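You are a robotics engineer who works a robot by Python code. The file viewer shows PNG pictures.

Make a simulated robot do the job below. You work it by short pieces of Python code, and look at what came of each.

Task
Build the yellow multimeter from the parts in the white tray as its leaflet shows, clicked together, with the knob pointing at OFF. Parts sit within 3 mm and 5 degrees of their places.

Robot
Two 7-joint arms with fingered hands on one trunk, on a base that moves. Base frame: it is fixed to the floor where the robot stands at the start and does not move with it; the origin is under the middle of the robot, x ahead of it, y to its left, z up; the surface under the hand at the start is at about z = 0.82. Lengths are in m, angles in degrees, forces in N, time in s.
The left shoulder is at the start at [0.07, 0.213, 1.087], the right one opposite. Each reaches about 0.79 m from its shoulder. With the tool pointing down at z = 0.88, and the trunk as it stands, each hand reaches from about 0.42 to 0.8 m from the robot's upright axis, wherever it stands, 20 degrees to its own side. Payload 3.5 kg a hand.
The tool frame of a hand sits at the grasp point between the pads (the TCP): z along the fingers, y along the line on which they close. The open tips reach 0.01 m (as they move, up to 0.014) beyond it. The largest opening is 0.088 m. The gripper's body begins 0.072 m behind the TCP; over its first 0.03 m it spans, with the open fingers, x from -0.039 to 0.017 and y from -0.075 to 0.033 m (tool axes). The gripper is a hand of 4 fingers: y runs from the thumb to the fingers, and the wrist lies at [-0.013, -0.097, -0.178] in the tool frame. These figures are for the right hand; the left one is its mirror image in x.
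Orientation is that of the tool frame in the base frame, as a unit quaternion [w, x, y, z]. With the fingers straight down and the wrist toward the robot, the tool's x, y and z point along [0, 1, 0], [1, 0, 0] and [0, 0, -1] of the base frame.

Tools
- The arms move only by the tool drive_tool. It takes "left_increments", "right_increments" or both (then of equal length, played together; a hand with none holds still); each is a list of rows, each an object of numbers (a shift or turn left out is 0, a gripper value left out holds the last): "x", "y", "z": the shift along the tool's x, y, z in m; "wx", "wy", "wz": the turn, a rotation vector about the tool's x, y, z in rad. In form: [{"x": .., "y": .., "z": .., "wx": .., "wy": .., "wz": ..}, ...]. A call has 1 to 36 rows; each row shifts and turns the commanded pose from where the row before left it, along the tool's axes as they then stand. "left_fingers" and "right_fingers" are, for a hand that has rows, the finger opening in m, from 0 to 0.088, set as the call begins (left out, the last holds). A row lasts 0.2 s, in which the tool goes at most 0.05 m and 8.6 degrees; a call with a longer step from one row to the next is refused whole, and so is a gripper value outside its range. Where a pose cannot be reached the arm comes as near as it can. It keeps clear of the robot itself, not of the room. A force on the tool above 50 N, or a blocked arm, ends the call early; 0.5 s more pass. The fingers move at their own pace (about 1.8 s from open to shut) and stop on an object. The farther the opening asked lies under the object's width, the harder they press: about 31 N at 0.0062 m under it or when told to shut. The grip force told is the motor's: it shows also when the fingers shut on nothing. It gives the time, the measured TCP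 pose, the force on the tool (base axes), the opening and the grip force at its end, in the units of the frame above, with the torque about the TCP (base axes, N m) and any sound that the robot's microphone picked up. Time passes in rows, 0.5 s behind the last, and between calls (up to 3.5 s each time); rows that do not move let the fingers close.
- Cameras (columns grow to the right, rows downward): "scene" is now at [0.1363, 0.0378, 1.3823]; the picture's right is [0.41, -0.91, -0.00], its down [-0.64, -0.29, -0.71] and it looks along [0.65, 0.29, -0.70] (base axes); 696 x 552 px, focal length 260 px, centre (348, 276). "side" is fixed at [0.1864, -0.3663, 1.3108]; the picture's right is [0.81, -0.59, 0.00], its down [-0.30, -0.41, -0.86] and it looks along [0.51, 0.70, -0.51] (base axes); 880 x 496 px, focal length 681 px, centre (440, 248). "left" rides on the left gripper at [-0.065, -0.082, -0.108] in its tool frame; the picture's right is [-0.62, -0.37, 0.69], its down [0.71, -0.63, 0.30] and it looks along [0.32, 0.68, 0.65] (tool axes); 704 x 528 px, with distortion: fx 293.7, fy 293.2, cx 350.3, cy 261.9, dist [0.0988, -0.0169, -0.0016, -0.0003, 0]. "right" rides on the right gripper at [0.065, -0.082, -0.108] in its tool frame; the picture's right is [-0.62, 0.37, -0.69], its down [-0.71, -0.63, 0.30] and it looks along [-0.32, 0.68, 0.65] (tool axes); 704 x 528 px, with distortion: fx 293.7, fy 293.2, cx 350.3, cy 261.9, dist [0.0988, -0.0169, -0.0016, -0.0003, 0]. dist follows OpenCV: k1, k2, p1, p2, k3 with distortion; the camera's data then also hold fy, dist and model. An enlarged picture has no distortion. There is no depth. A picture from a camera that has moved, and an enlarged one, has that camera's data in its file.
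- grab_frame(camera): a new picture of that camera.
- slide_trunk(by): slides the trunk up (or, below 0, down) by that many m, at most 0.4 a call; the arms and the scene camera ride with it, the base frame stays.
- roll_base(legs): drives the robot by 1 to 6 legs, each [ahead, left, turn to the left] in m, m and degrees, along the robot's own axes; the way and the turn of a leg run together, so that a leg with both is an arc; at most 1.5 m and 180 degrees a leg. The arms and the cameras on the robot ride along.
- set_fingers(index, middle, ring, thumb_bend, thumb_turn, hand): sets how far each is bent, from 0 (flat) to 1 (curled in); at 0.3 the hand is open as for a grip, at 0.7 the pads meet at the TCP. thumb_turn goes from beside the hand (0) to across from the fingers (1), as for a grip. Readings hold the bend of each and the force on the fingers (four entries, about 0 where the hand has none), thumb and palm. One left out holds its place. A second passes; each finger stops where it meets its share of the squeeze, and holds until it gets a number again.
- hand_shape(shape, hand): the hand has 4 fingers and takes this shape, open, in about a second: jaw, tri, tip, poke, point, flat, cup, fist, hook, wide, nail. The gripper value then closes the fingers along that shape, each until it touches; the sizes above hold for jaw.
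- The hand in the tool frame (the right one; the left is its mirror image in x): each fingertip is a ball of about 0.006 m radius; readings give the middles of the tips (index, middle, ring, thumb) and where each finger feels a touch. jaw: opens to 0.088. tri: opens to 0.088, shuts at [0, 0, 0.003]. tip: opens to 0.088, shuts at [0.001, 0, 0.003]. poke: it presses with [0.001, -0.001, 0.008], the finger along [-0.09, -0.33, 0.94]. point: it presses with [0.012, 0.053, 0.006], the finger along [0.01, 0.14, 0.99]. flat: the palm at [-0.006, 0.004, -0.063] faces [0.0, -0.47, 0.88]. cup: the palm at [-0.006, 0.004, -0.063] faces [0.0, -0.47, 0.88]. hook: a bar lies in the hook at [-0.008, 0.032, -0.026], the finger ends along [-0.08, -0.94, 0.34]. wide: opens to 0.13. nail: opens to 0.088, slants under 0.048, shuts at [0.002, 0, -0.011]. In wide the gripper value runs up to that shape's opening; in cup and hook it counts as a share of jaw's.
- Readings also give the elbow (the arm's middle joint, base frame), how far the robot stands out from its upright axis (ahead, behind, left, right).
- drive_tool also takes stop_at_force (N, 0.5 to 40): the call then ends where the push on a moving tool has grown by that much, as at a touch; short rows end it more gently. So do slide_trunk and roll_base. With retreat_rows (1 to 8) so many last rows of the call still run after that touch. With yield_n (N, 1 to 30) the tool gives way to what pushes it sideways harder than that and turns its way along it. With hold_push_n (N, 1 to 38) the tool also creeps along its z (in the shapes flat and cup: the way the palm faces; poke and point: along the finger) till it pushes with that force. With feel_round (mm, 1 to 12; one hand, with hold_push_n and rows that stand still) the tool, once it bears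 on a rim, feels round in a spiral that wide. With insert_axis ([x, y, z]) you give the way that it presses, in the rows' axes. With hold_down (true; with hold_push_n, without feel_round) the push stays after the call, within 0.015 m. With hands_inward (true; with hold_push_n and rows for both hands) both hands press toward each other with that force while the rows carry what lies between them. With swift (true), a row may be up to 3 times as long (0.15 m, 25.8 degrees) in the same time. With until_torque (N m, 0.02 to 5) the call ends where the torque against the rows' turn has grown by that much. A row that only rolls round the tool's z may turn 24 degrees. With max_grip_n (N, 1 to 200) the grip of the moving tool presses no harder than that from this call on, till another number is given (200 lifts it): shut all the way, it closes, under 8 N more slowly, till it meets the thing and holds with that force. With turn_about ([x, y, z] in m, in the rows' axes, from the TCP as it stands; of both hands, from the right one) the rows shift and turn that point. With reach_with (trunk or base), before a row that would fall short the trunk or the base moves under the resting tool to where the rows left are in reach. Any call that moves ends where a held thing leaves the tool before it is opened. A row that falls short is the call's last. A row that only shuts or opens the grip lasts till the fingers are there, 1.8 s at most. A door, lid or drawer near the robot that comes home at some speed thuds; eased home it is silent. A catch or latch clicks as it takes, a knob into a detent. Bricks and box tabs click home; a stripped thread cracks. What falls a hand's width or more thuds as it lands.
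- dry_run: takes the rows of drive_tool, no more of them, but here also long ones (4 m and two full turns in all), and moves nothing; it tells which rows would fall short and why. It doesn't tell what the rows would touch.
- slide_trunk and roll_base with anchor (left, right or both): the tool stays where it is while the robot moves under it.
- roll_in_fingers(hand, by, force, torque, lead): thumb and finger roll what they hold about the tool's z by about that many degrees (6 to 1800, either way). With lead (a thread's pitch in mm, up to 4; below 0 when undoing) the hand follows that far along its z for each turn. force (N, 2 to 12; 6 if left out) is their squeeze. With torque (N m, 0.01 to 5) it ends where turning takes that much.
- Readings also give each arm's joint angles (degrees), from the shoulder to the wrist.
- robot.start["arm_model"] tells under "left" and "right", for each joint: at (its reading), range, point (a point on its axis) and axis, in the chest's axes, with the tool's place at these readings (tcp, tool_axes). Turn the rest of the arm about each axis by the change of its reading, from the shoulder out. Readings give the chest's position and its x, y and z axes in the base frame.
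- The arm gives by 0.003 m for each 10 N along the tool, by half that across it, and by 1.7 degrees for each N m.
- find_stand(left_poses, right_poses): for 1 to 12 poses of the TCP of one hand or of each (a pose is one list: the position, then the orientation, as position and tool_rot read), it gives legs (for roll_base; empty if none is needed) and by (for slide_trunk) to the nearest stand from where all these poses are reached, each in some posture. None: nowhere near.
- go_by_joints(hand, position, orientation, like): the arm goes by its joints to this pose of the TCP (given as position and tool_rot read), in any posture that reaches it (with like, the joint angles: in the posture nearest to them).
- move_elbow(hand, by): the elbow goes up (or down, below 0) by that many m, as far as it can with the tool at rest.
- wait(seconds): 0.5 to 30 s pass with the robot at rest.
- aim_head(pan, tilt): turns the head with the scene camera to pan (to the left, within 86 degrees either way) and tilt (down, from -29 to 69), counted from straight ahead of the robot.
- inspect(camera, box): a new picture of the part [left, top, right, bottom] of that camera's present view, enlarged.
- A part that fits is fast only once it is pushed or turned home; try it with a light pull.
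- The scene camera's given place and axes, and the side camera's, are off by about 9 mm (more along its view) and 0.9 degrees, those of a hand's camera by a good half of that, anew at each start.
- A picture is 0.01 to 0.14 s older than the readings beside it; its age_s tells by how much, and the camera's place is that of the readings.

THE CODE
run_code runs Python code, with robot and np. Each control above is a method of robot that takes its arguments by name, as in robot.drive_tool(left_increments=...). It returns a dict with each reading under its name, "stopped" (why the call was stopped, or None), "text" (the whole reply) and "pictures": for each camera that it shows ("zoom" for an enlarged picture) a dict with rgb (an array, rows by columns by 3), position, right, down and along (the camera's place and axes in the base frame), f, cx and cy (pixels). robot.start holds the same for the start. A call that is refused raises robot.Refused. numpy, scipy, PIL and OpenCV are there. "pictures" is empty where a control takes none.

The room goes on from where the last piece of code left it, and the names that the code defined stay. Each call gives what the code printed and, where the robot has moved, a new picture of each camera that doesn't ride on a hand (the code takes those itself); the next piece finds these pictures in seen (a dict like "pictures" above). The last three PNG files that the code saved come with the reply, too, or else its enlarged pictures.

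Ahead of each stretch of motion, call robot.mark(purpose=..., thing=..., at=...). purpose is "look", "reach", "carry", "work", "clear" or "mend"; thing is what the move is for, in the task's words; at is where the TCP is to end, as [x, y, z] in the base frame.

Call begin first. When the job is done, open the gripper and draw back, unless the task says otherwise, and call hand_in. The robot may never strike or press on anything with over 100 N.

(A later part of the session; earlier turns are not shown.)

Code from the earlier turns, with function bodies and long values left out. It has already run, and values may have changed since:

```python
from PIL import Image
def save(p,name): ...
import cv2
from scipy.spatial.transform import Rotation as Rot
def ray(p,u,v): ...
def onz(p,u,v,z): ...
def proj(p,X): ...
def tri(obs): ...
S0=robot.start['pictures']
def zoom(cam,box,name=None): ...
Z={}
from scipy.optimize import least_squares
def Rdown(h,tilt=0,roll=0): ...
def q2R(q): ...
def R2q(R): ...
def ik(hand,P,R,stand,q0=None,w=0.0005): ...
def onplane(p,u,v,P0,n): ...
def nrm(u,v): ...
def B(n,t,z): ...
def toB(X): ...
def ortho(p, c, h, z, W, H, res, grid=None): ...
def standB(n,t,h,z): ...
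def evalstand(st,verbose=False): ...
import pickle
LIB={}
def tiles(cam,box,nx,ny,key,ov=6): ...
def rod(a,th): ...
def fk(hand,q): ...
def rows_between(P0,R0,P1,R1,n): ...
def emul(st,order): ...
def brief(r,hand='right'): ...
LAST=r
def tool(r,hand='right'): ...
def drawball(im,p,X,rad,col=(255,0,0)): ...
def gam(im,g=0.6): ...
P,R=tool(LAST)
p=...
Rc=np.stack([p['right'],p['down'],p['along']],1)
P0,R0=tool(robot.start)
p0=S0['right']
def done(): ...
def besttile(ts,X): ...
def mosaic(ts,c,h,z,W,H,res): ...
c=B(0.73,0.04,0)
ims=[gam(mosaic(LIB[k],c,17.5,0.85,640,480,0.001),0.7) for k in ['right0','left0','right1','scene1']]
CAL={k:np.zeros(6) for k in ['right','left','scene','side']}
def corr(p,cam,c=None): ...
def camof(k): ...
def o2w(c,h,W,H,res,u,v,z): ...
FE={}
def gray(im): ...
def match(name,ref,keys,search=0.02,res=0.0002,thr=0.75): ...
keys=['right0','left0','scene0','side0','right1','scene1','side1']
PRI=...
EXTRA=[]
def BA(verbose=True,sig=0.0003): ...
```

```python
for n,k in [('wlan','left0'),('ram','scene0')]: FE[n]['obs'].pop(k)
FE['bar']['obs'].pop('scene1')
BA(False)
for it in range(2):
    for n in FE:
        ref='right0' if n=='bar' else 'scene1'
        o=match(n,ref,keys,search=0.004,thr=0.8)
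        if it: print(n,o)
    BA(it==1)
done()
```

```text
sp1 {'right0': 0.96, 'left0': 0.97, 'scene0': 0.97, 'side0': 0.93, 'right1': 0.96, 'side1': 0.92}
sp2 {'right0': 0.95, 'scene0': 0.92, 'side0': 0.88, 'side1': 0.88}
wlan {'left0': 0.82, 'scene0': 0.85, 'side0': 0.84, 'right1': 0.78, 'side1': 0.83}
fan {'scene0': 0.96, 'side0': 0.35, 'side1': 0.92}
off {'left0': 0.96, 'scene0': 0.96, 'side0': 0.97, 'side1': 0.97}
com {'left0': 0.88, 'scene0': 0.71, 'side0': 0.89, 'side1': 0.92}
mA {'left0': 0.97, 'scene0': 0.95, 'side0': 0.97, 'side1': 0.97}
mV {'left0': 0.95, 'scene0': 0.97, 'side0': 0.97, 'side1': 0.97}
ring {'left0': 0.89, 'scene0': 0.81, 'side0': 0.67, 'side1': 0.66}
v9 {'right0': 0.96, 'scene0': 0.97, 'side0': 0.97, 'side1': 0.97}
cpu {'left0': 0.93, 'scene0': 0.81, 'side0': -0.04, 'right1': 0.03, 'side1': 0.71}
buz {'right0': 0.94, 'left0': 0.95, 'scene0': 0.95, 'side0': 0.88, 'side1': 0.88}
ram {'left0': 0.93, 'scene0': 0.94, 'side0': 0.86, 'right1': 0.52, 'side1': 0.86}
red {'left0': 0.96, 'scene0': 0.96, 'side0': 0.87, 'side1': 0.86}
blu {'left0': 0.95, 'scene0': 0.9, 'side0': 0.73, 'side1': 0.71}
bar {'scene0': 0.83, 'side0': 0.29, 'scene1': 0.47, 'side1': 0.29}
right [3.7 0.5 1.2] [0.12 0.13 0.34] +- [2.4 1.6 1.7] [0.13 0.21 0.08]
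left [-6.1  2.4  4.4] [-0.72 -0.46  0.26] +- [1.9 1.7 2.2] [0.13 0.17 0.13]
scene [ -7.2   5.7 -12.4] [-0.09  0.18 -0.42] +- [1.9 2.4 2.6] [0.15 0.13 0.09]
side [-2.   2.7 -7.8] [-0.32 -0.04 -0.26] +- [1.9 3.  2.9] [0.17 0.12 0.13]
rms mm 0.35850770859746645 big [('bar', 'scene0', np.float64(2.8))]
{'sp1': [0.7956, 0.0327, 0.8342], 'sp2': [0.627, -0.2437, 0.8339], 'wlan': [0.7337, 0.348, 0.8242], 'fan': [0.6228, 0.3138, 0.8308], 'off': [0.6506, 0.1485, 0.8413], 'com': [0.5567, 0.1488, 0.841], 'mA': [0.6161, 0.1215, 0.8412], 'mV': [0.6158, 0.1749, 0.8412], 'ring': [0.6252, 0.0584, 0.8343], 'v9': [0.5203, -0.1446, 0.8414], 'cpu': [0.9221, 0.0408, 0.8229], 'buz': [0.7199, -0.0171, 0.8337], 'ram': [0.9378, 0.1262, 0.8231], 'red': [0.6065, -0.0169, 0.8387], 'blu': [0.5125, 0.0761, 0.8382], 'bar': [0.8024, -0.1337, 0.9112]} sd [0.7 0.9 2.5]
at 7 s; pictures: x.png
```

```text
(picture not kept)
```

```python
a=corr(Z['case_side'],'side');b=corr(Z['case_scene'],'scene');cr=corr(Z['case_r1'],'right')
C=[]
for o1,o2,o3 in zip([(106,243),(614,136),(753,233),(224,354)],[(121,328),(423,105),(601,169),(309,404)],[(104,283),(497,59),(583,217),(226,490)]):
    X,e=tri([(a,*o1),(b,*o2),(cr,*o3)]);print(X,toB(X),e);C.append(X)
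C=np.array(C);print(C.mean(0),toB(C.mean(0)))
for i,j in [(0,1),(3,2),(0,3),(1,2)]:
    d=C[j]-C[i];print(np.linalg.norm(d),np.degrees(np.arctan2(d[1],d[0])))
print(tri([(a,226,416),(b,317,449)]))
CASE0=(C.mean(0),-6.3)
sd1=[corr(p,'side') for p in LIB['side1']];sc1=[corr(p,'scene') for p in LIB['scene1']]
im=gam(mosaic(sc1,B(0.80,0.2,0),17.5,0.822,900,800,0.0005),0.7)
for t in np.arange(0,0.41,0.05):
    u=int(450-(t-0.2)*2000); cv2.line(im,(u,0),(u,800),(255,255,0),1); cv2.putText(im,'%.2f'%t,(u+2,12),0,0.4,(255,255,0))
for n in np.arange(0.6,1.01,0.05):
    v=int(400-(n-0.8)*2000); cv2.line(im,(0,v),(900,v),(255,255,0),1); cv2.putText(im,'%.2f'%n,(2,v-2),0,0.4,(255,255,0))
Image.fromarray(im).save('a.png')
scn=corr(seen['scene'],'scene');sdn=corr(seen['side'],'side')
print('box top',toB(tri([(scn,296,288),(sdn,239,35)])[0]),'mm top',toB(tri([(scn,238,210),(corr(robot.grab_frame(camera='right')['pictures']['right'],'right'),265,227)])[0]))
```

```text
[0.659  0.5976 0.8421] [0.8082 0.3717 0.8421] [0.0006, 0.0011, 0.0016]
[0.8204 0.5787 0.843 ] [0.9565 0.3052 0.843 ] [0.0006, 0.0009, 0.0013]
[0.8126 0.4968 0.842 ] [0.9244 0.2294 0.842 ] [0.0003, 0.0005, 0.0007]
[0.6506 0.5148 0.842 ] [0.7753 0.2953 0.842 ] [0.0009, 0.0007, 0.0015]
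[0.7357 0.547  0.8423] [0.8661 0.3004 0.8423]
0.1624842341663414 -6.670490586269708
0.16298366363475617 -6.337885178682018
0.08323951579425615 -95.80804945405094
0.08230935857970027 -95.4504938278751
(array([0.6492, 0.5153, 0.8231]), [0.0, 0.0])
box top [0.6541 0.3722 1.0881] mm top [0.9139 0.412  1.0989]
at 7 s; pictures: a.png
```

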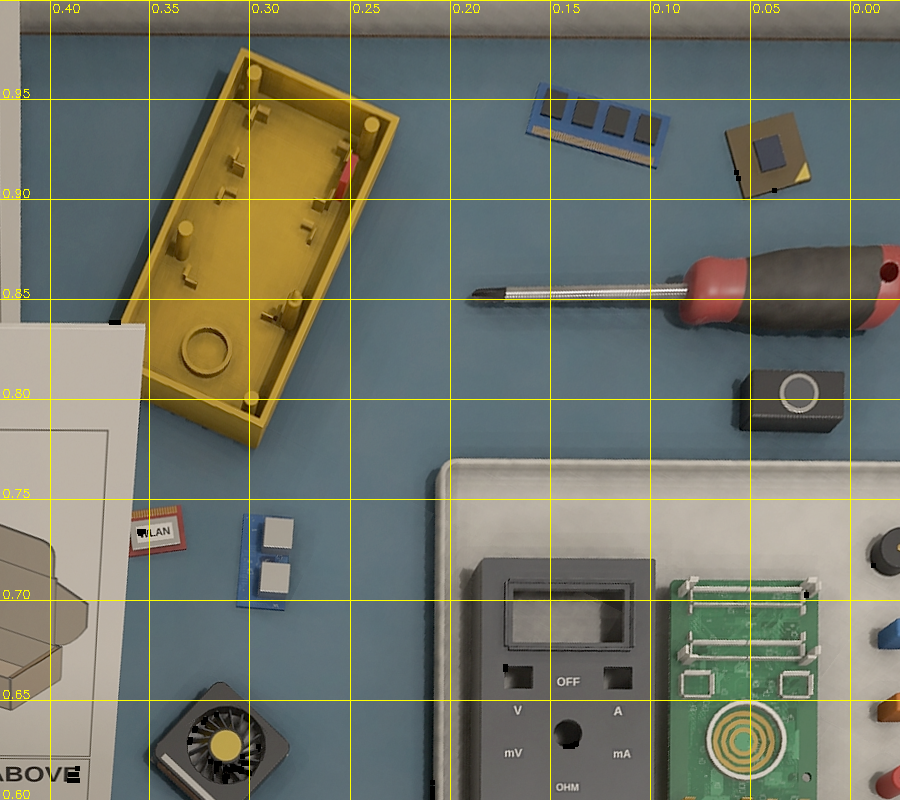

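```python
MOUNT_P=np.array([0.065,-0.082,-0.108])
M=np.array([[-0.6188,-0.7156,-0.324],[0.3688,-0.6288,0.6845],[-0.6936,0.3041,0.653]]);U,_,Vt=np.linalg.svd(M);MOUNT_R=U@Vt
LOG=[]
def campose(p):
    Rc=np.stack([p['right'],p['down'],p['along']],1);U,_,Vt=np.linalg.svd(Rc);R=U@Vt@MOUNT_R.T
    return np.array(p['position'])-R@MOUNT_P,R
def upd(r,show=True):
    global LAST,TP,TR,RP,RR,FRAME
    LAST=r; RP,RR=tool(r); FRAME=robot.grab_frame(camera='right')['pictures']['right']; TP,TR=campose(FRAME)
    LOG.append((r['clock'],RP,RR,TP,TR,np.array(r['left_position']),np.array(r['right_joint angles']),np.array(r['chest position'])))
    if show:
        e=Rot.from_matrix(Rdown(0).T@TR).as_euler('ZXY',degrees=True)
        print('t',r['clock'],'stop:',r.get('stopped'),'| B',toB(TP).round(4),'read-cam',((RP-TP)*1000).round(1),'h %.2f tilt %.2f %.2f'%(-e[0]-17.5,e[1],e[2]),'F',r['right_contact_force'],'T',r['right_wrist_torque'],'w',r['right_grip_width'],'gf',r['right_gripper_force'],'ff',r['right_finger forces'])
        for l in r['text'].split('\n'):
            if not any(l.startswith(s) for s in ('clock','left_','right_','trunk','robot x','stands','chest','head')) and l.strip(): print('   >',l)
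    return r
from scipy.spatial.transform import Slerp
def plan(wps,vmax=0.035,wmax=7.0,start=None,rnd=0.03,minrows=2):
    P0,R0=start if start is not None else (TP,TR)
    Ps=np.array([P0]+[w[0] for w in wps]);Rs=Rot.from_matrix(np.array([R0]+[w[1] for w in wps]))
    seg=[max(np.linalg.norm(Ps[i+1]-Ps[i]),(Rs[i].inv()*Rs[i+1]).magnitude()*vmax/np.radians(wmax),1e-6) for i in range(len(wps))]
    s=np.r_[0,np.cumsum(seg)];L=s[-1];sl=Slerp(s,Rs)
    def at(x):
        w=min(rnd,x,L-x); xs=np.clip(x+np.linspace(-w,w,11),0,L)
        return np.array([np.interp(xs,s,Ps[:,k]).mean() for k in range(3)]),sl(xs).mean().as_matrix()
    n=max(minrows,int(np.ceil(L/vmax))+2)
    v=np.minimum(1,np.minimum(np.arange(n)+1,n-np.arange(n))/3.0); xs=np.cumsum(v)/v.sum()*L
    rows=[];Pp,Rp=P0,R0;pts=[]
    for x in xs:
        P,R=at(min(x,L)); rows+=rows_between(Pp,Rp,P,R,1);Pp,Rp=P,R;pts.append(P)
    return rows
def go(wps,fingers=None,vmax=0.035,rnd=0.03,still=0,check=True,show=True,**kw):
    rows=plan(wps,vmax=vmax,rnd=rnd)+[{'x':0.0}]*still
    assert len(rows)<=36,len(rows)
    if check:
        t=robot.dry_run(right_increments=rows)['text']
        if not t.startswith('every row'): print(t); raise RuntimeError('dry run')
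    if fingers is not None: kw['right_fingers']=float(fingers)
    return upd(robot.drive_tool(right_increments=rows,**kw),show)
def RB(h,tilt=0,roll=0): return Rdown(h+17.5,tilt,roll)
upd(LAST)
cc=CASE0[0]
robot.mark(purpose='reach',thing='yellow case',at=[float(cc[0]),float(cc[1]),0.836])
r=robot.hand_shape(shape='wide',hand='right'); upd(r); print(r['right_fingertips'])
go([(B(0.80,0.27,1.14),RB(30)),(np.r_[cc[:2],0.93],RB(66.2)),(np.r_[cc[:2],0.885],RB(66.2))],fingers=0.102,rnd=0.05)
print(LAST['right_fingertips'],LAST['right_joint angles'],toB(LAST['right_elbow']),LAST['chest position'])
save(FRAME,'a.png')
```

```text
t 7.5 stop: None | B [0.8135 0.3704 1.212 ] read-cam [-0.5  1.4  0.8] h -3.30 tilt 0.13 0.00 F [-0.1, -0.5, -0.5] T [0.0, 0.03, 0.0] w 0.0875 gf 0.2 ff [0.0, 0.1, 0.0, 0.0, 0.0, 0.0]
t 8.4 stop: None | B [0.8134 0.3704 1.212 ] read-cam [-0.5  1.5  0.8] h -3.30 tilt 0.13 -0.00 F [1.1, -0.4, -0.5] T [0.02, 0.01, 0.01] w 0.1282 gf 0.0 ff [0.0, 0.0, 0.0, 0.1, 0.0, 0.0]
[[0.0052, 0.0708, -0.0117], [-0.0091, 0.0685, -0.0102], [-0.0228, 0.0708, -0.0124], [0.0002, -0.0702, -0.0104]]
t 12.4 stop: None | B [0.8676 0.3011 0.8879] read-cam [-1.6 -1.5 -1.4] h 66.16 tilt 0.04 -0.08 F [0.2, 0.5, -0.6] T [0.01, 0.02, -0.02] w 0.1011 gf 0.0 ff [0.1, 0.1, 0.0, 0.1, 0.0, 0.1]
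   > right joints allow a turn about the tool's z of: [120.0, -20.0]
[[0.0051, 0.0563, -0.0014], [-0.0092, 0.0579, -0.0003], [-0.0232, 0.0573, -0.0035], [0.0, -0.0581, -0.003]] [95.7, 15.9, 35.3, 56.8, -0.1, -34.5, -83.2] [0.5985 0.1405 1.2358] [0.1146, 0.4977, 1.2259]
at 12 s; pictures: scene, side, a.png
```

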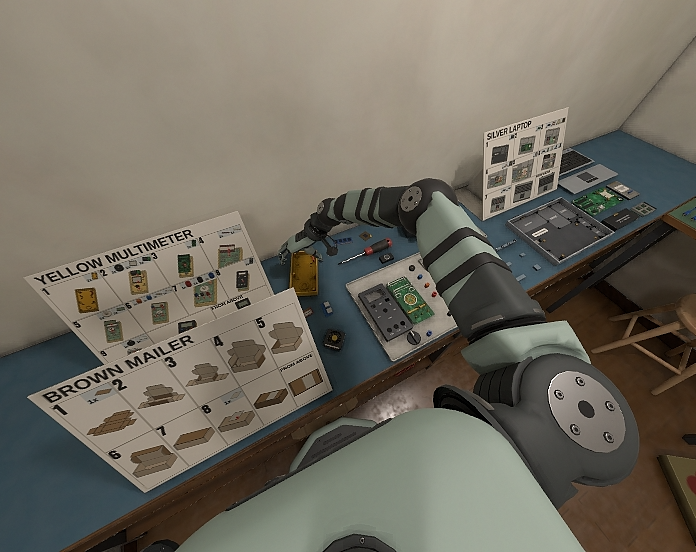

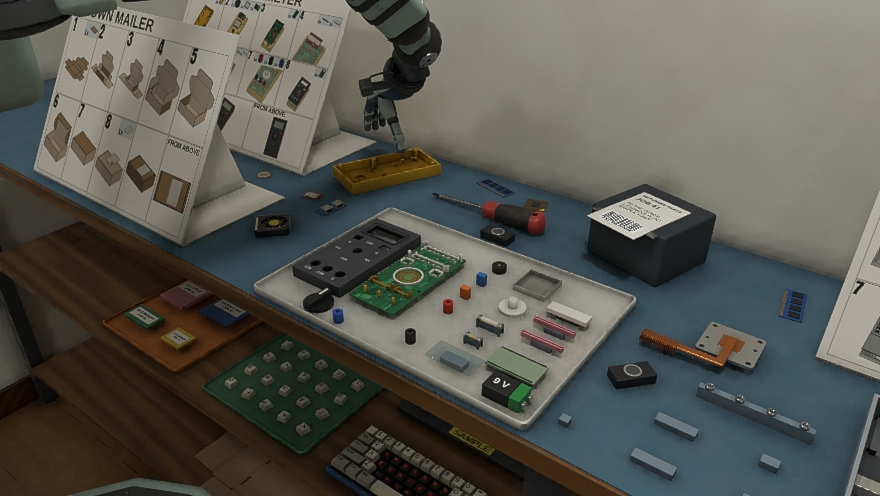

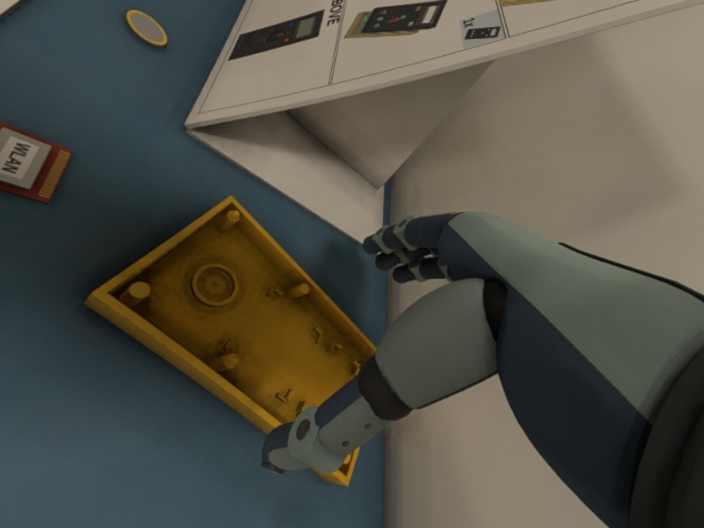

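```python
tiles('right',[0,0,400,500],3,3,'right2')
p=corr(zoom('right',[60,180,420,500]),'right');Z['case_r2']=p
im=gam(p['rgb']).copy()
def poly(im,p,X,col=(255,0,0),closed=True):
    cv2.polylines(im,[np.round(proj(p,X)*16).astype(np.int32)],closed,col,1,cv2.LINE_AA,4)
poly(im,p,C)
for t in LAST['right_fingertips']: drawball(im,p,TP+TR@np.array(t),0.006)
Image.fromarray(im).save('a.png')
p=corr(zoom('side',[320,95,467,200]),'side');im=gam(p['rgb']).copy();poly(im,p,C)
for t in LAST['right_fingertips']: drawball(im,p,TP+TR@np.array(t),0.006);drawball(im,p,RP+RR@np.array(t),0.006,(0,255,0))
Image.fromarray(im).save('b.png')
```

```text
at 12 s; pictures: a.png, b.png
```

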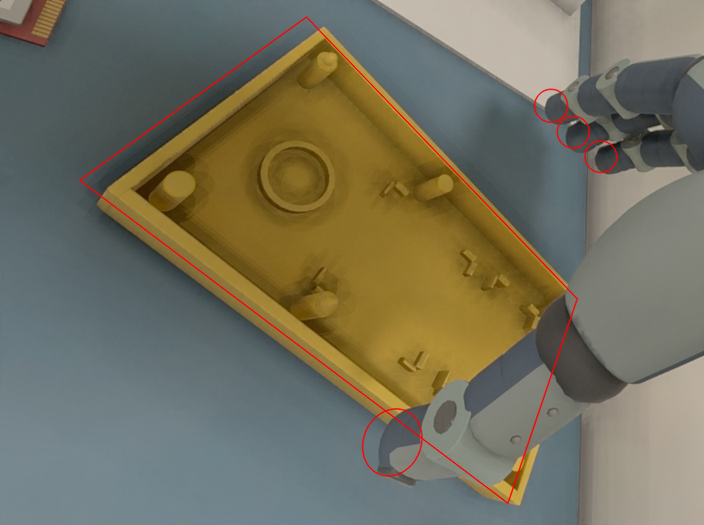

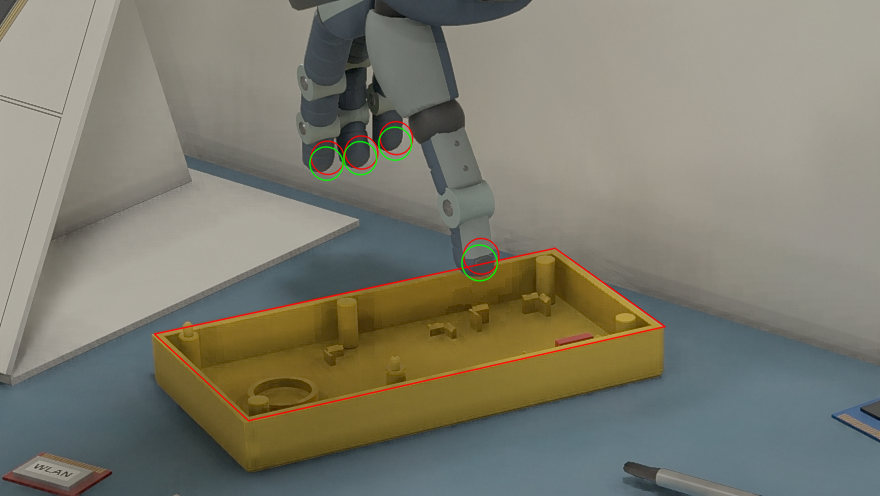

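```python
def nxy(p,u,v):
    p=p.get('raw',p); return np.array([(u-p['cx'])/p['f'],(v-p['cy'])/p.get('fy',p['f'])])
def rawpose(p):
    p=p.get('raw',p);Rc=np.stack([p['right'],p['down'],p['along']],1);U,_,Vt=np.linalg.svd(Rc);return np.array(p['position'],float),U@Vt
def addobs(n,k,p,u,v,X=None):
    if n not in FE: FE[n]={'X':np.array(X),'rad':0.004,'obs':{}}
    FE[n]['obs'][k]=(p.get('raw',p),u,v)
def addpt(n,obs):
    X,e=tri([(corr(p,camof(k)),u,v) for k,p,u,v in obs])
    for k,p,u,v in obs: addobs(n,k,p,u,v,X)
cs,cS,c1,c2=Z['case_side'],Z['case_scene'],Z['case_r1'],Z['case_r2']
for n,o in dict(c0NL=[(106,243),(121,328),(104,283),(324,28)],c0FL=[(614,136),(423,105),(497,59),None],c0FR=[(753,233),(601,169),(583,217),(520,503)],c0NR=[(224,354),(309,404),(226,490),(110,188)],
  p0FL=[(603,149),(429,121),(491,89),None],p0FR=[(705,222),(561,169),(556,210),None],p0ML=[(352,202),(284,230),(318,192),(444,183)],p0NR=[(240,327),(302,377),(238,445),(180,185)],r0=[(271,315),(282,348),(244,329),(297,175)]).items():
    addpt(n,[(k,p,*uv) for k,p,uv in zip(['side0','scene0','right1','right2'],[cs,cS,c1,c2],o) if uv is not None])
print(match('wlan','scene1',['right2'],search=0.012,thr=0.7))
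TIPOBS=[]  # (tip in tool frame, normalised xy)
for t,uv in zip([[0.0051,0.0499,0.0018],[-0.0089,0.0506,0.0027],[-0.0229,0.0504,-0.0004]],[(184,252),(268,360),(380,444)]): TIPOBS.append((np.array(t),nxy(Z['tipa.png'],*uv)))
ps=zoom('side',[355,110,415,160],'a.png');Z['tips_side2']=ps
ph=zoom('right',[345,205,445,300],'b.png');Z['tips_h2']=ph
Image.fromarray(gam(ps['rgb'])).save('a.png');Image.fromarray(gam(ph['rgb'])).save('b.png')
STATE={'right2':(RP.copy(),RR.copy(),TP.copy(),TR.copy(),np.array(LAST['right_fingertips']))}
```

```text
{'right2': 0.86}
at 12 s; pictures: a.png, b.png
```

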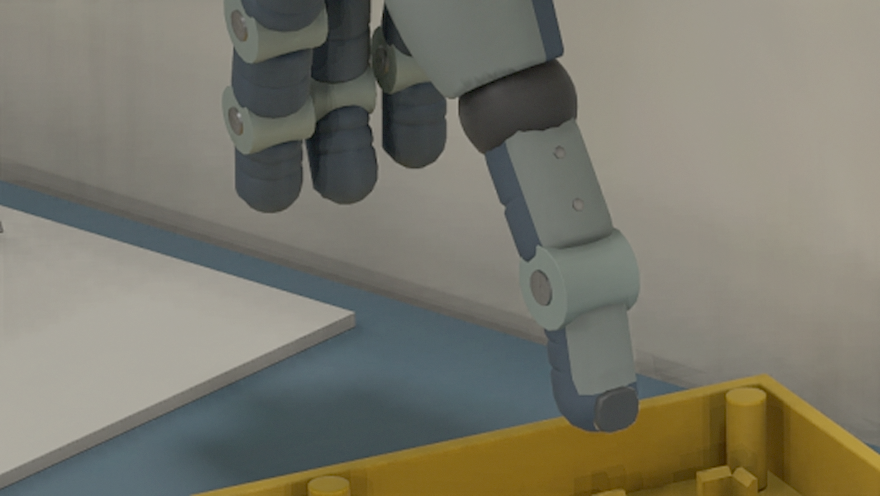

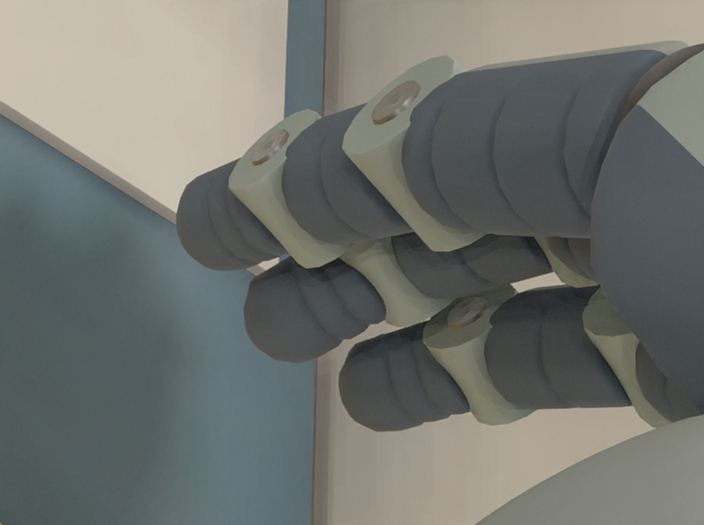

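```python
tp=STATE['right2'][4]
for t,uv in zip(tp[:3],[(227,220),(294,311),(387,383)]): TIPOBS.append((np.array(t),nxy(Z['tips_h2'],*uv)))
SIDETIP=[('right2',tp[i],nxy(Z['tips_side2'],*uv)) for i,uv in enumerate([(269,179),(344,171),(415,137),(590,393)])]
VD={}
def rv2R(w):
    th=np.linalg.norm(w); return rod(w/th,th) if th>1e-12 else np.eye(3)
STATE['right0']=(*tool(robot.start),None,None,None)
STATE['right1']=(np.array([0.66375,0.59925,1.21255]),q2R([0,0.614,0.789,-0.002]),None,None,None)
def BA2(verbose=True,sig=0.00025,use=None):
    names=[n for n in FE if len(FE[n]['obs'])>=2 and (use is None or n in use)]; cams=list(CAL)
    O=[(j,k,nxy(*o),rawpose(o[0])) for j,n in enumerate(names) for k,o in FE[n]['obs'].items()]
    views=sorted({o[1] for o in O}); vp={o[1]:o[3] for o in O}
    mov=[v for v in views if camof(v)!='side']
    nv=len(mov);o1=24+6*nv
    x0=np.r_[np.concatenate([CAL[k] for k in cams]),np.concatenate([VD.get(v,np.zeros(6)) for v in mov]),np.concatenate([FE[n]['X'] for n in names])]
    J=np.array([o[0] for o in O]);V=np.array([views.index(o[1]) for o in O]);XY=np.array([o[2] for o in O])
    def f(x,det=False):
        C={k:x[6*i:6*i+6] for i,k in enumerate(cams)};res=[C[k]/PRI[k] for k in cams]
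        Ps=[];Rs=[];tools={}
        for v in views:
            P,R=vp[v]
            if v in mov:
                d=x[24+6*mov.index(v):30+6*mov.index(v)]; res.append(d/np.r_[[.0009]*3,[.002]*3]); P=P+d[:3];R=rv2R(d[3:])@R
            if camof(v)=='right':
                Rt=R@MOUNT_R.T;tools[v]=(P-Rt@MOUNT_P,Rt)
                if v in STATE: res.append((tools[v][0]-STATE[v][0])/0.0007);res.append(Rot.from_matrix(Rt@STATE[v][1].T).as_rotvec()/0.002)
            c=C[camof(v)];Ps.append(P+R@c[:3]);Rs.append(R@rv2R(c[3:]))
        Ps=np.array(Ps);Rs=np.array(Rs);X=x[o1:].reshape(-1,3)
        Xc=np.einsum('nij,ni->nj',Rs[V],X[J]-Ps[V]);e=Xc[:,:2]-XY*Xc[:,2:]
        res.append((e/(sig*np.where(Xc[:,2:]<0.35,1,1.5))).ravel())
        c=C['right'];Pm=MOUNT_P+MOUNT_R@c[:3];Rm=MOUNT_R@rv2R(c[3:]);et=[]
        for t,xy in TIPOBS:
            q=Rm.T@(t-Pm);et.append(q[:2]-xy*q[2]);res.append(et[-1]/0.0006)
        i=views.index('side1')
        for v,t,xy in SIDETIP:
            if v in tools:
                q=Rs[i].T@(tools[v][0]+tools[v][1]@t-Ps[i]);et.append(q[:2]-xy*q[2]);res.append(et[-1]/0.0007)
        if det: return np.linalg.norm(e,axis=1),np.array(et)
        return np.concatenate(res)
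    s=least_squares(f,x0,loss='soft_l1',f_scale=2,x_scale=0.001,max_nfev=40)
    sd_=np.sqrt(np.diag(np.linalg.inv(s.jac.T@s.jac)))
    for i,k in enumerate(cams):
        CAL[k]=s.x[6*i:6*i+6]
        if verbose: print(k,(CAL[k][:3]*1000).round(1),np.degrees(CAL[k][3:]).round(2),'+-',(sd_[6*i:6*i+3]*1000).round(1),np.degrees(sd_[6*i+3:6*i+6]).round(2))
    for i,v in enumerate(mov):
        VD[v]=s.x[24+6*i:30+6*i]
        if verbose: print('  ',v,(VD[v][:3]*1000).round(1),np.degrees(VD[v][3:]).round(2))
    for j,n in enumerate(names): FE[n]['X']=s.x[o1+3*j:o1+3+3*j]
    e,et=f(s.x,True)
    if verbose:
        print('rms mm',1000*np.sqrt(np.mean(e**2)),'big',[(names[o[0]],o[1],round(a*1000,1)) for o,a in zip(O,e) if a>0.0007]);print('tips',(et*1000).round(1).tolist())
        print({n:toB(FE[n]['X']).round(4).tolist() for n in names}, 'sd',(sd_[o1:o1+3]*1000).round(1))
def corr(p,cam,c=None,d=None):
    if cam in VD and d is None: d=VD[cam]
    cam=camof(cam); c=CAL[cam] if c is None else c
    raw=p.get('raw',p);P,R=rawpose(raw)
    if d is not None: P=P+d[:3];R=rv2R(d[3:])@R
    q=dict(raw); q['raw']=raw; q['cam']=cam; q['position']=P+R@c[:3]; q['right'],q['down'],q['along']=(R@rv2R(c[3:])).T
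    return q
FE['bar']['obs'].pop('scene0',None)
BA2();done()
```

```text
right [-0.7 -1.2  0.7] [0.08 0.53 0.21] +- [0.6 0.4 0.9] [0.11 0.15 0.08]
left [-5.9  1.4  7.6] [-0.63 -0.32  0.23] +- [1.6 1.4 1.3] [0.17 0.17 0.15]
scene [-7.7  4.6 -7.6] [-0.14  0.23 -0.4 ] +- [1.6 2.  1.3] [0.15 0.13 0.11]
side [-2.7  0.5 -4.1] [-0.49  0.07 -0.2 ] +- [1.8 2.2 1.8] [0.11 0.1  0.13]
   left0 [ 0.4  0.5 -0.1] [0.08 0.02 0.04]
   right0 [ 0.8 -0.7  0.5] [-0.   -0.03 -0.05]
   right1 [-0.4  0.9  0.2] [-0.04  0.01  0.03]
   right2 [-1.6 -0.9 -0.9] [ 0.01 -0.05 -0.04]
   scene0 [-0.2  0.  -0.1] [-0.   -0.   -0.01]
   scene1 [0.1 0.1 0.1] [-0.01  0.01  0.02]
rms mm 0.17265143628015614 big []
tips [[0.1, -0.1], [0.0, -0.6], [-0.4, 0.3], [-0.4, 0.2], [-0.0, -0.5], [-0.6, 0.4], [0.4, -0.0], [-0.2, -0.6], [0.2, -0.0], [0.8, -0.8]]
{'sp1': [0.7966, 0.0325, 0.833], 'sp2': [0.6285, -0.2428, 0.833], 'wlan': [0.7351, 0.3466, 0.8229], 'fan': [0.6245, 0.3127, 0.8298], 'off': [0.6521, 0.148, 0.8403], 'com': [0.5584, 0.1484, 0.8403], 'mA': [0.6176, 0.1212, 0.8403], 'mV': [0.6173, 0.1744, 0.8403], 'ring': [0.6266, 0.0583, 0.8335], 'v9': [0.5219, -0.1438, 0.8408], 'cpu': [0.9225, 0.0405, 0.8216], 'buz': [0.7211, -0.0171, 0.8326], 'ram': [0.9387, 0.1254, 0.8214], 'red': [0.608, -0.0166, 0.8379], 'blu': [0.5144, 0.0761, 0.8376], 'bar': [0.8028, -0.1337, 0.912], 'c0NL': [0.8106, 0.372, 0.8392], 'c0FL': [0.9591, 0.3053, 0.8398], 'c0FR': [0.9266, 0.2294, 0.8392], 'c0NR': [0.777, 0.2955, 0.8398], 'p0FL': [0.9463, 0.2996, 0.8411], 'p0FR': [0.9214, 0.243, 0.841], 'p0ML': [0.8714, 0.3329, 0.8409], 'p0NR': [0.7899, 0.3014, 0.8408], 'r0': [0.8221, 0.3208, 0.8268]} sd [0.9 0.6 1. ]
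at 12 s; pictures: x.png
```

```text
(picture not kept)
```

```python
_upd=upd
def upd(r,show=True):
    global EP,ER
    _upd(r,show); EP=(TP+RP)/2; ER=Rot.from_matrix([TR,RR]).mean().as_matrix(); return r
EP=TP+VD['right2'][:3];ER=TR
def go(wps,fingers=None,vmax=0.035,rnd=0.03,still=0,check=True,show=True,start=None,**kw):
    rows=plan(wps,vmax=vmax,rnd=rnd,start=start or (EP,ER))+[{'x':0.0}]*still
    assert len(rows)<=36,len(rows)
    if check:
        t=robot.dry_run(right_increments=rows)['text']
        if not t.startswith('every row'): print(t); raise RuntimeError('dry run')
    if fingers is not None: kw['right_fingers']=float(fingers)
    return upd(robot.drive_tool(right_increments=rows,**kw),show)
def grip(w,n=None,rows=1,**kw):
    if n: kw['max_grip_n']=n
    r=upd(robot.drive_tool(right_increments=[{'x':0.0}]*rows,right_fingers=float(w),**kw)); print('tips',r['right_fingertips'],{k:v for k,v in r.items() if 'touch' in k}); return r
def mark(purpose,thing,at): robot.mark(purpose=purpose,thing=thing,at=[round(float(a),4) for a in at])
tg=B(0.8683,0.3005,0.834)
mark('reach','yellow case',tg)
go([(tg,RB(66))],vmax=0.015)
r=grip(0.0,10)
print(r['text'])
zoom('side',[320,95,467,200],'a.png');save(FRAME,'b.png')
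```

```text
t 14.0 stop: None | B [0.8674 0.3006 0.8332] read-cam [0.3 0.9 0.4] h 66.10 tilt 0.12 -0.11 F [0.0, 0.1, 0.3] T [0.03, -0.03, 0.02] w 0.1011 gf 0.0 ff [0.1, 0.1, 0.0, 0.1, 0.0, 0.0]
   > right joints allow a turn about the tool's z of: [110.0, -10.0]
t 15.3 stop: None | B [0.8674 0.3002 0.8334] read-cam [0.3 1.  0.4] h 66.11 tilt 0.16 -0.14 F [-0.2, -0.9, 0.1] T [-0.02, -0.01, 0.01] w 0.0869 gf 10.0 ff [0.1, 0.4, 1.4, 0.0, 2.7, 0.0]
   > right joints allow a turn about the tool's z of: [110.0, -10.0]
tips [[0.0049, 0.0507, 0.0018], [-0.0093, 0.0455, 0.0034], [-0.0227, 0.0446, 0.0002], [-0.0002, -0.0511, 0.0007]] {'right_touch': [None, [-0.0093, 0.0411, 0.003], [-0.0227, 0.0411, -0.0002], [0.0014, -0.0431, -0.0055]]}
clock: 15.3
left_position: [0.351, 0.938, 1.1907]
left_tool_rot: [-0.001, 0.614, 0.789, 0.0]
left_contact_force: [-0.3, 0.2, 0.4]
left_mean force: [-0.01, 0.11, -0.02]
left_wrist_torque: [-0.01, 0.0, 0.02]
left_grip_width: 0.0876
left_gripper_force: 0.2
left_shape: jaw
left_bend: [0.3, 0.3, 0.3, 0.3, 0.97]
left_finger forces: [0.0, 0.1, 0.1, 0.0, 0.0, 0.1]
left_fingertips: [[-0.0052, 0.0493, 0.0024], [0.0097, 0.0504, 0.003], [0.0223, 0.0497, -0.0003], [-0.0002, -0.05, 0.0013]]
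left_joint angles: [169.1, -12.5, -68.5, 133.8, -53.5, -22.1, -30.7]
left_elbow: [0.1971, 0.701, 1.5107]
right_position: [0.7373, 0.5481, 0.8338]
right_tool_rot: [0.002, 0.056, 0.998, -0.001]
right_contact_force: [-0.2, -0.9, 0.1]
right_mean force: [-0.02, -0.23, -0.12]
right_wrist_torque: [-0.02, -0.01, 0.01]
right_grip_width: 0.0869
right_gripper_force: 10.0
right_shape: wide
right_bend: [0.3, 0.33, 0.35, 0.3, 0.97]
right_finger forces: [0.1, 0.4, 1.4, 0.0, 2.7, 0.0]
right_fingertips: [[0.0049, 0.0507, 0.0018], [-0.0093, 0.0455, 0.0034], [-0.0227, 0.0446, 0.0002], [-0.0002, -0.0511, 0.0007]]
right_touch: [-, [-0.0093, 0.0411, 0.003], [-0.0227, 0.0411, -0.0002], [0.0014, -0.0431, -0.0055]]
right_joint angles: [85.8, 12.5, 35.3, 45.2, -3.2, -36.4, -84.0]
right_elbow: [0.5234, 0.3317, 1.183]
right joints allow a turn about the tool's z of: [110.0, -10.0]
trunk travel left (down, up): [-0.79, 0.05]
robot x, y, heading: [0.1147, 0.4959, 14.1]
stands out: [0.669, 0.265, 0.431, 0.332]
chest position: [0.1146, 0.4977, 1.2259]
chest axes: [[0.969, 0.2472, -0.003], [-0.2472, 0.969, -0.0002], [0.0029, 0.0009, 1.0]]
head pan, tilt: [-25.1, 54.9]
at 15 s; pictures: scene, side, a.png, b.png
```

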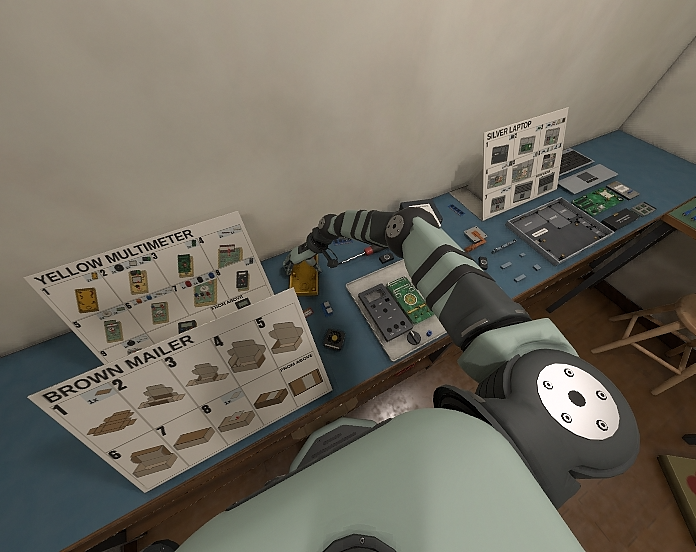

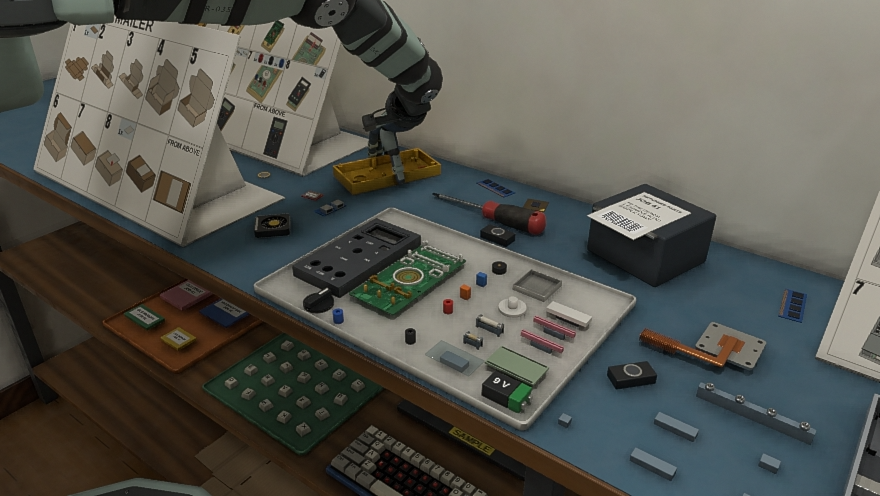

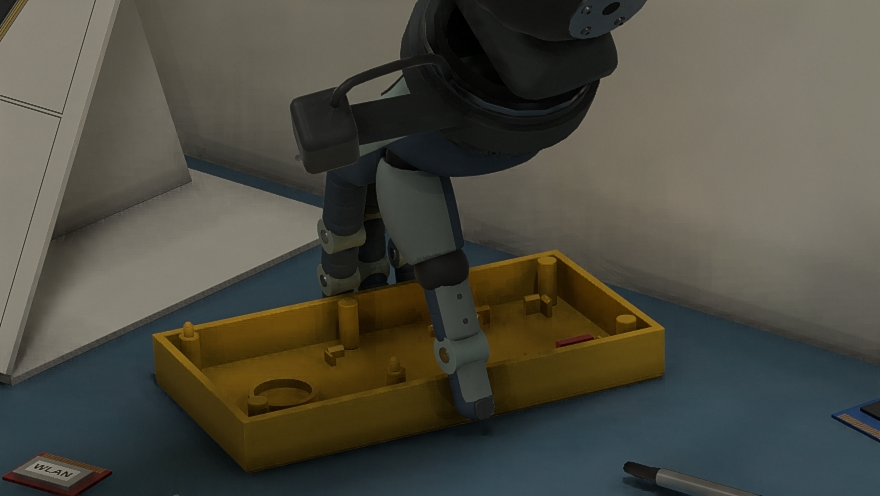

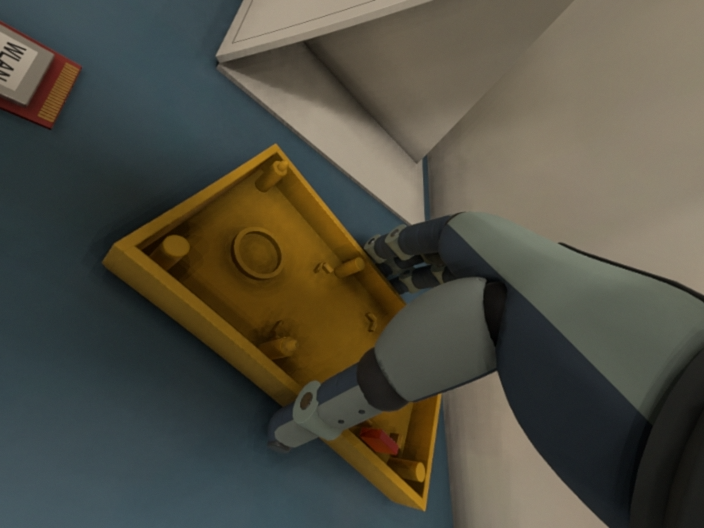

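```python
tg=B(0.836,0.26,0.834)
mark('carry','yellow case',tg)
rows=plan([(EP+[0,0,0.016],ER),(tg+[0,0,0.016],RB(90)),(tg,RB(90))],start=(EP,ER),vmax=0.015,rnd=0.005)
print(robot.dry_run(right_increments=rows)['text'])
r=go([(EP+[0,0,0.014],ER)],vmax=0.006,stop_at_force=6,check=False,still=2)
print(r['right_fingertips'],r.get('right_touch'),r.get('right_mean force'))
zoom('side',[320,95,467,200],'a.png');save(FRAME,'b.png')
```

```text
every row is in reach
right fingertips at the last pose, as now bent (base frame): [[0.699, 0.546, 0.832], [0.713, 0.546, 0.831], [0.727, 0.549, 0.834], [0.734, 0.451, 0.833]]
t 16.8 stop: None | B [0.8689 0.2996 0.8474] read-cam [-0.4  0.2  0.9] h 66.13 tilt 0.08 -0.13 F [0.2, 0.1, -1.0] T [0.01, 0.0, -0.03] w 0.0783 gf 10.0 ff [5.4, 5.0, 2.0, 0.0, 12.2, 0.0]
   > right joints allow a turn about the tool's z of: [120.0, -10.0]
[[0.0046, 0.0466, 0.0025], [-0.0094, 0.045, 0.0029], [-0.0227, 0.0446, 0.0002], [0.0009, -0.0483, 0.0018]] [[0.0058, 0.0415, -0.0064], [-0.0089, 0.0407, 0.003], [-0.023, 0.0412, 0.0005], [0.0012, -0.0426, -0.0065]] [0.47, 0.23, -1.12]
at 17 s; pictures: scene, side, a.png, b.png
```

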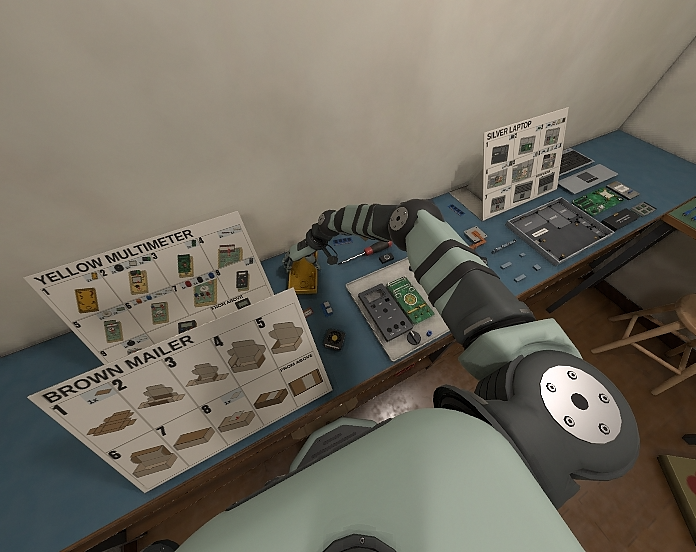

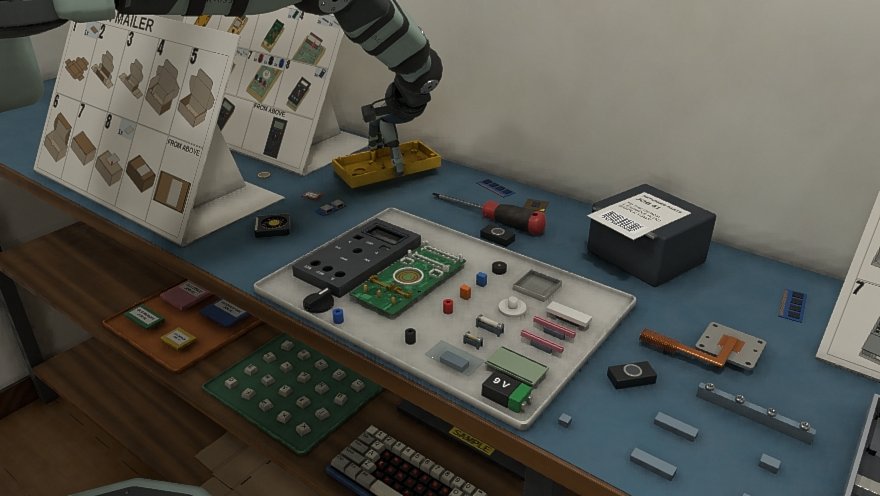

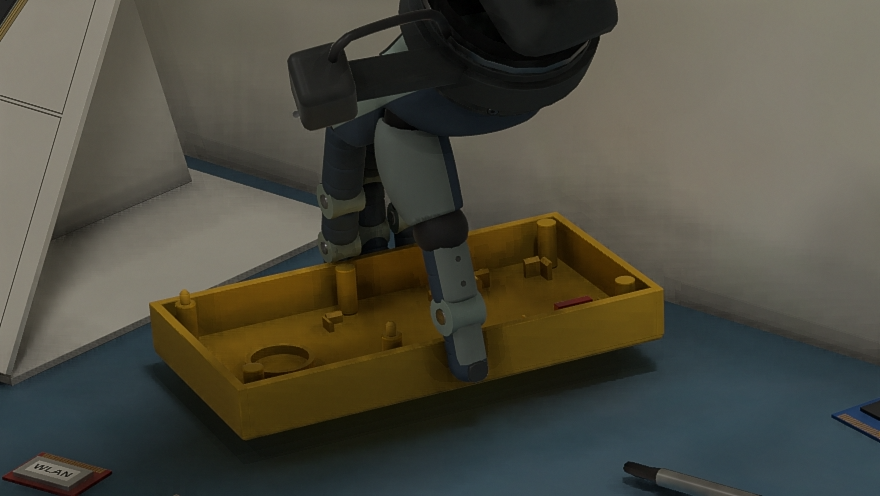

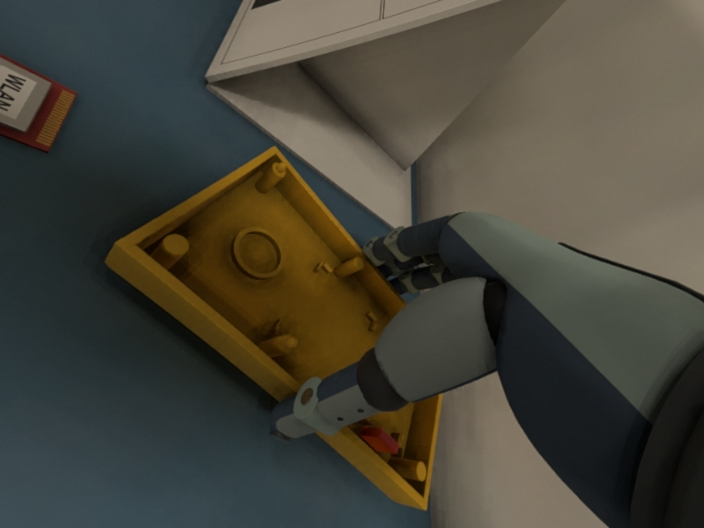

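```python
tg=B(0.836,0.26,0.8335)
r=go([(tg+[0,0,0.014],RB(90)),(tg+[0,0,0.004],RB(90))],vmax=0.015,rnd=0.006,check=False)
r=go([(tg+[0,0,-0.002],RB(90))],vmax=0.002,stop_at_force=3,check=False,start=(tg+[0,0,0.004],RB(90)))
print(r['right_joint angles'])
zoom('side',[330,125,477,230],'a.png');save(FRAME,'b.png')
```

```text
t 18.7 stop: None | B [0.8364 0.2595 0.8365] read-cam [-1.9 -0.6 -0.2] h 89.87 tilt -0.09 0.28 F [0.3, 0.1, -1.0] T [-0.01, -0.04, 0.02] w 0.0784 gf 10.0 ff [5.3, 4.9, 2.0, 0.1, 11.7, 0.0]
   > right joints allow a turn about the tool's z of: [160.0, 0.0]
t 20.2 stop: stopped in row 5 (right hand): the force on the tool changed by as much as was asked; the commanded pose now lies on the row's line, as far along as the tool got | B [0.8352 0.2598 0.8359] read-cam [ 0.4  0.4 -1.7] h 89.86 tilt 0.02 0.31 F [-0.5, 0.5, -0.1] T [-0.03, 0.01, 0.02] w 0.0823 gf 10.3 ff [6.2, 4.5, 1.8, 0.0, 11.6, 0.0]
   > right joints allow a turn about the tool's z of: [160.0, -10.0]
   > stopped in row 5 (right hand): the force on the tool changed by as much as was asked; the commanded pose now lies on the row's line, as far along as the tool got
[83.0, 13.8, 30.2, 36.2, -12.6, -58.0, -97.5]
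at 20 s; pictures: scene, side, a.png, b.png
```

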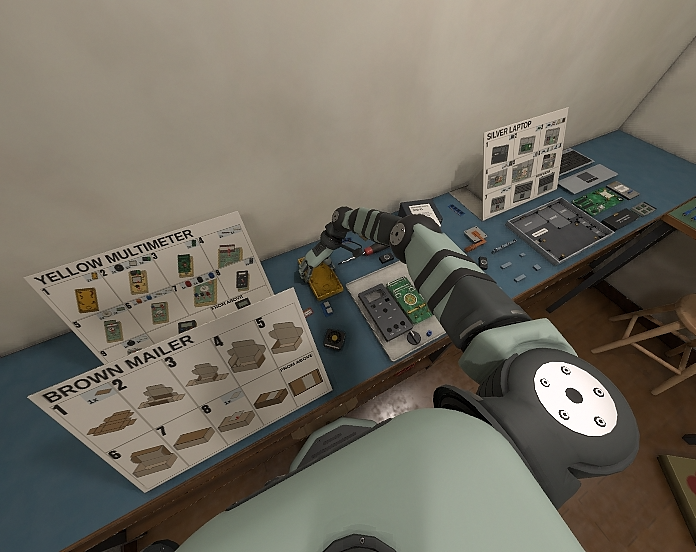

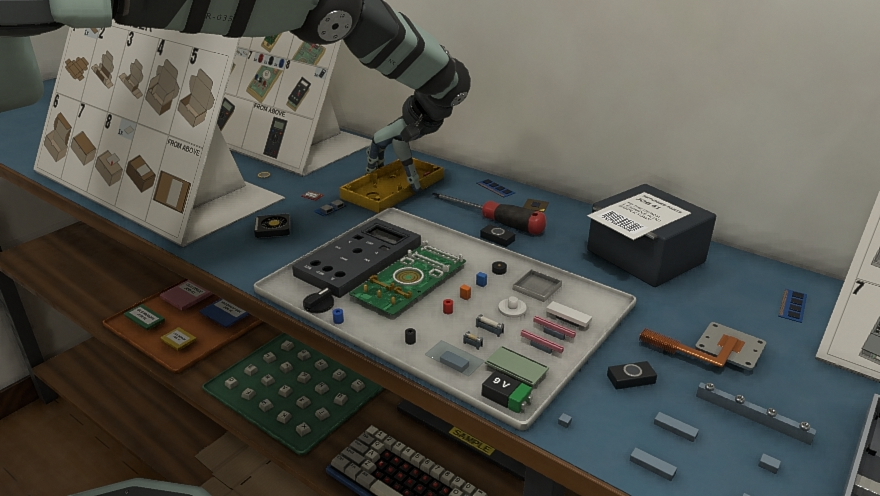

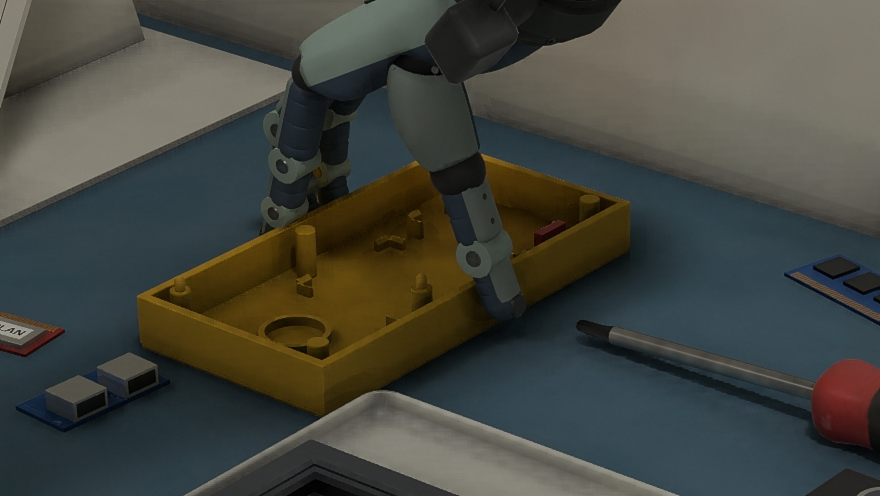

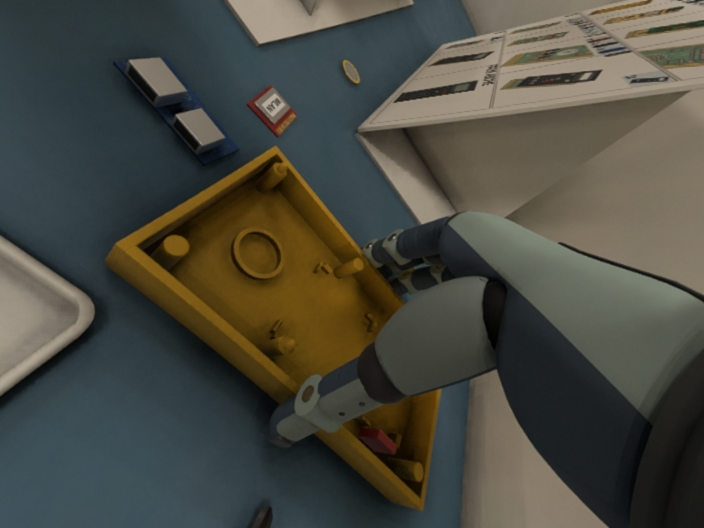

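```python
def snap(key,box=[0,0,440,528],nx=3,ny=4):
    tiles('right',box,nx,ny,key); STATE[key]=(RP.copy(),RR.copy(),TP.copy(),TR.copy(),np.array(LAST['right_fingertips']))
snap('right3')
zoom('right',[380,0,640,130],'c.png')
mark('clear','yellow case',EP+[0,0,0.05])
grip(0.096,rows=2)
go([(EP+[0,0,0.05],RB(90))],vmax=0.02)
mark('reach','buzzer',B(0.721,-0.017,0.834))
r=upd(robot.hand_shape(shape='tip',hand='right'));print(r['right_fingertips'],r['right_bend'])
snap('right4');tiles('side',[330,140,460,225],1,1,'side4');tiles('scene',[285,245,365,310],1,1,'scene4')
zoom('side',[330,100,477,225],'a.png');save(FRAME,'b.png')
```

```text
t 22.7 stop: None | B [0.8355 0.2593 0.8348] read-cam [-1.9  1.9 -0.3] h 89.81 tilt -0.01 0.25 F [-0.3, 1.2, 0.2] T [0.0, 0.02, -0.02] w 0.0969 gf 0.0 ff [0.1, 0.0, 0.1, 0.1, 0.0, 0.0]
   > right joints allow a turn about the tool's z of: [160.0, 0.0]
tips [[0.0054, 0.0537, -0.0005], [-0.0104, 0.0538, 0.0014], [-0.0229, 0.0538, -0.0025], [0.0004, -0.0535, -0.0018]] {}
t 23.9 stop: None | B [0.8355 0.2591 0.8863] read-cam [-1.9  0.6 -1.8] h 90.37 tilt -0.01 0.13 F [-0.5, -0.8, -0.2] T [-0.04, 0.0, -0.02] w 0.0969 gf 0.1 ff [0.0, 0.0, 0.1, 0.1, 0.1, 0.1]
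   > right joints allow a turn about the tool's z of: [160.0, -20.0]
t 24.8 stop: None | B [0.834  0.259  0.8841] read-cam [-0.   0.9  1.1] h 90.33 tilt 0.04 0.26 F [-0.2, 0.8, 0.6] T [0.03, 0.01, 0.0] w 0.0881 gf 0.1 ff [0.0, 0.1, 0.0, 0.0, 0.0, 0.1]
[[0.0006, 0.0481, 0.0022], [-0.0072, -0.0015, -0.0368], [-0.021, -0.0064, -0.0433], [-0.0004, -0.0515, 0.0014]] [0.3, 0.91, 0.93, 0.3, 0.97]
at 25 s; pictures: scene, side, c.png, a.png, b.png
```

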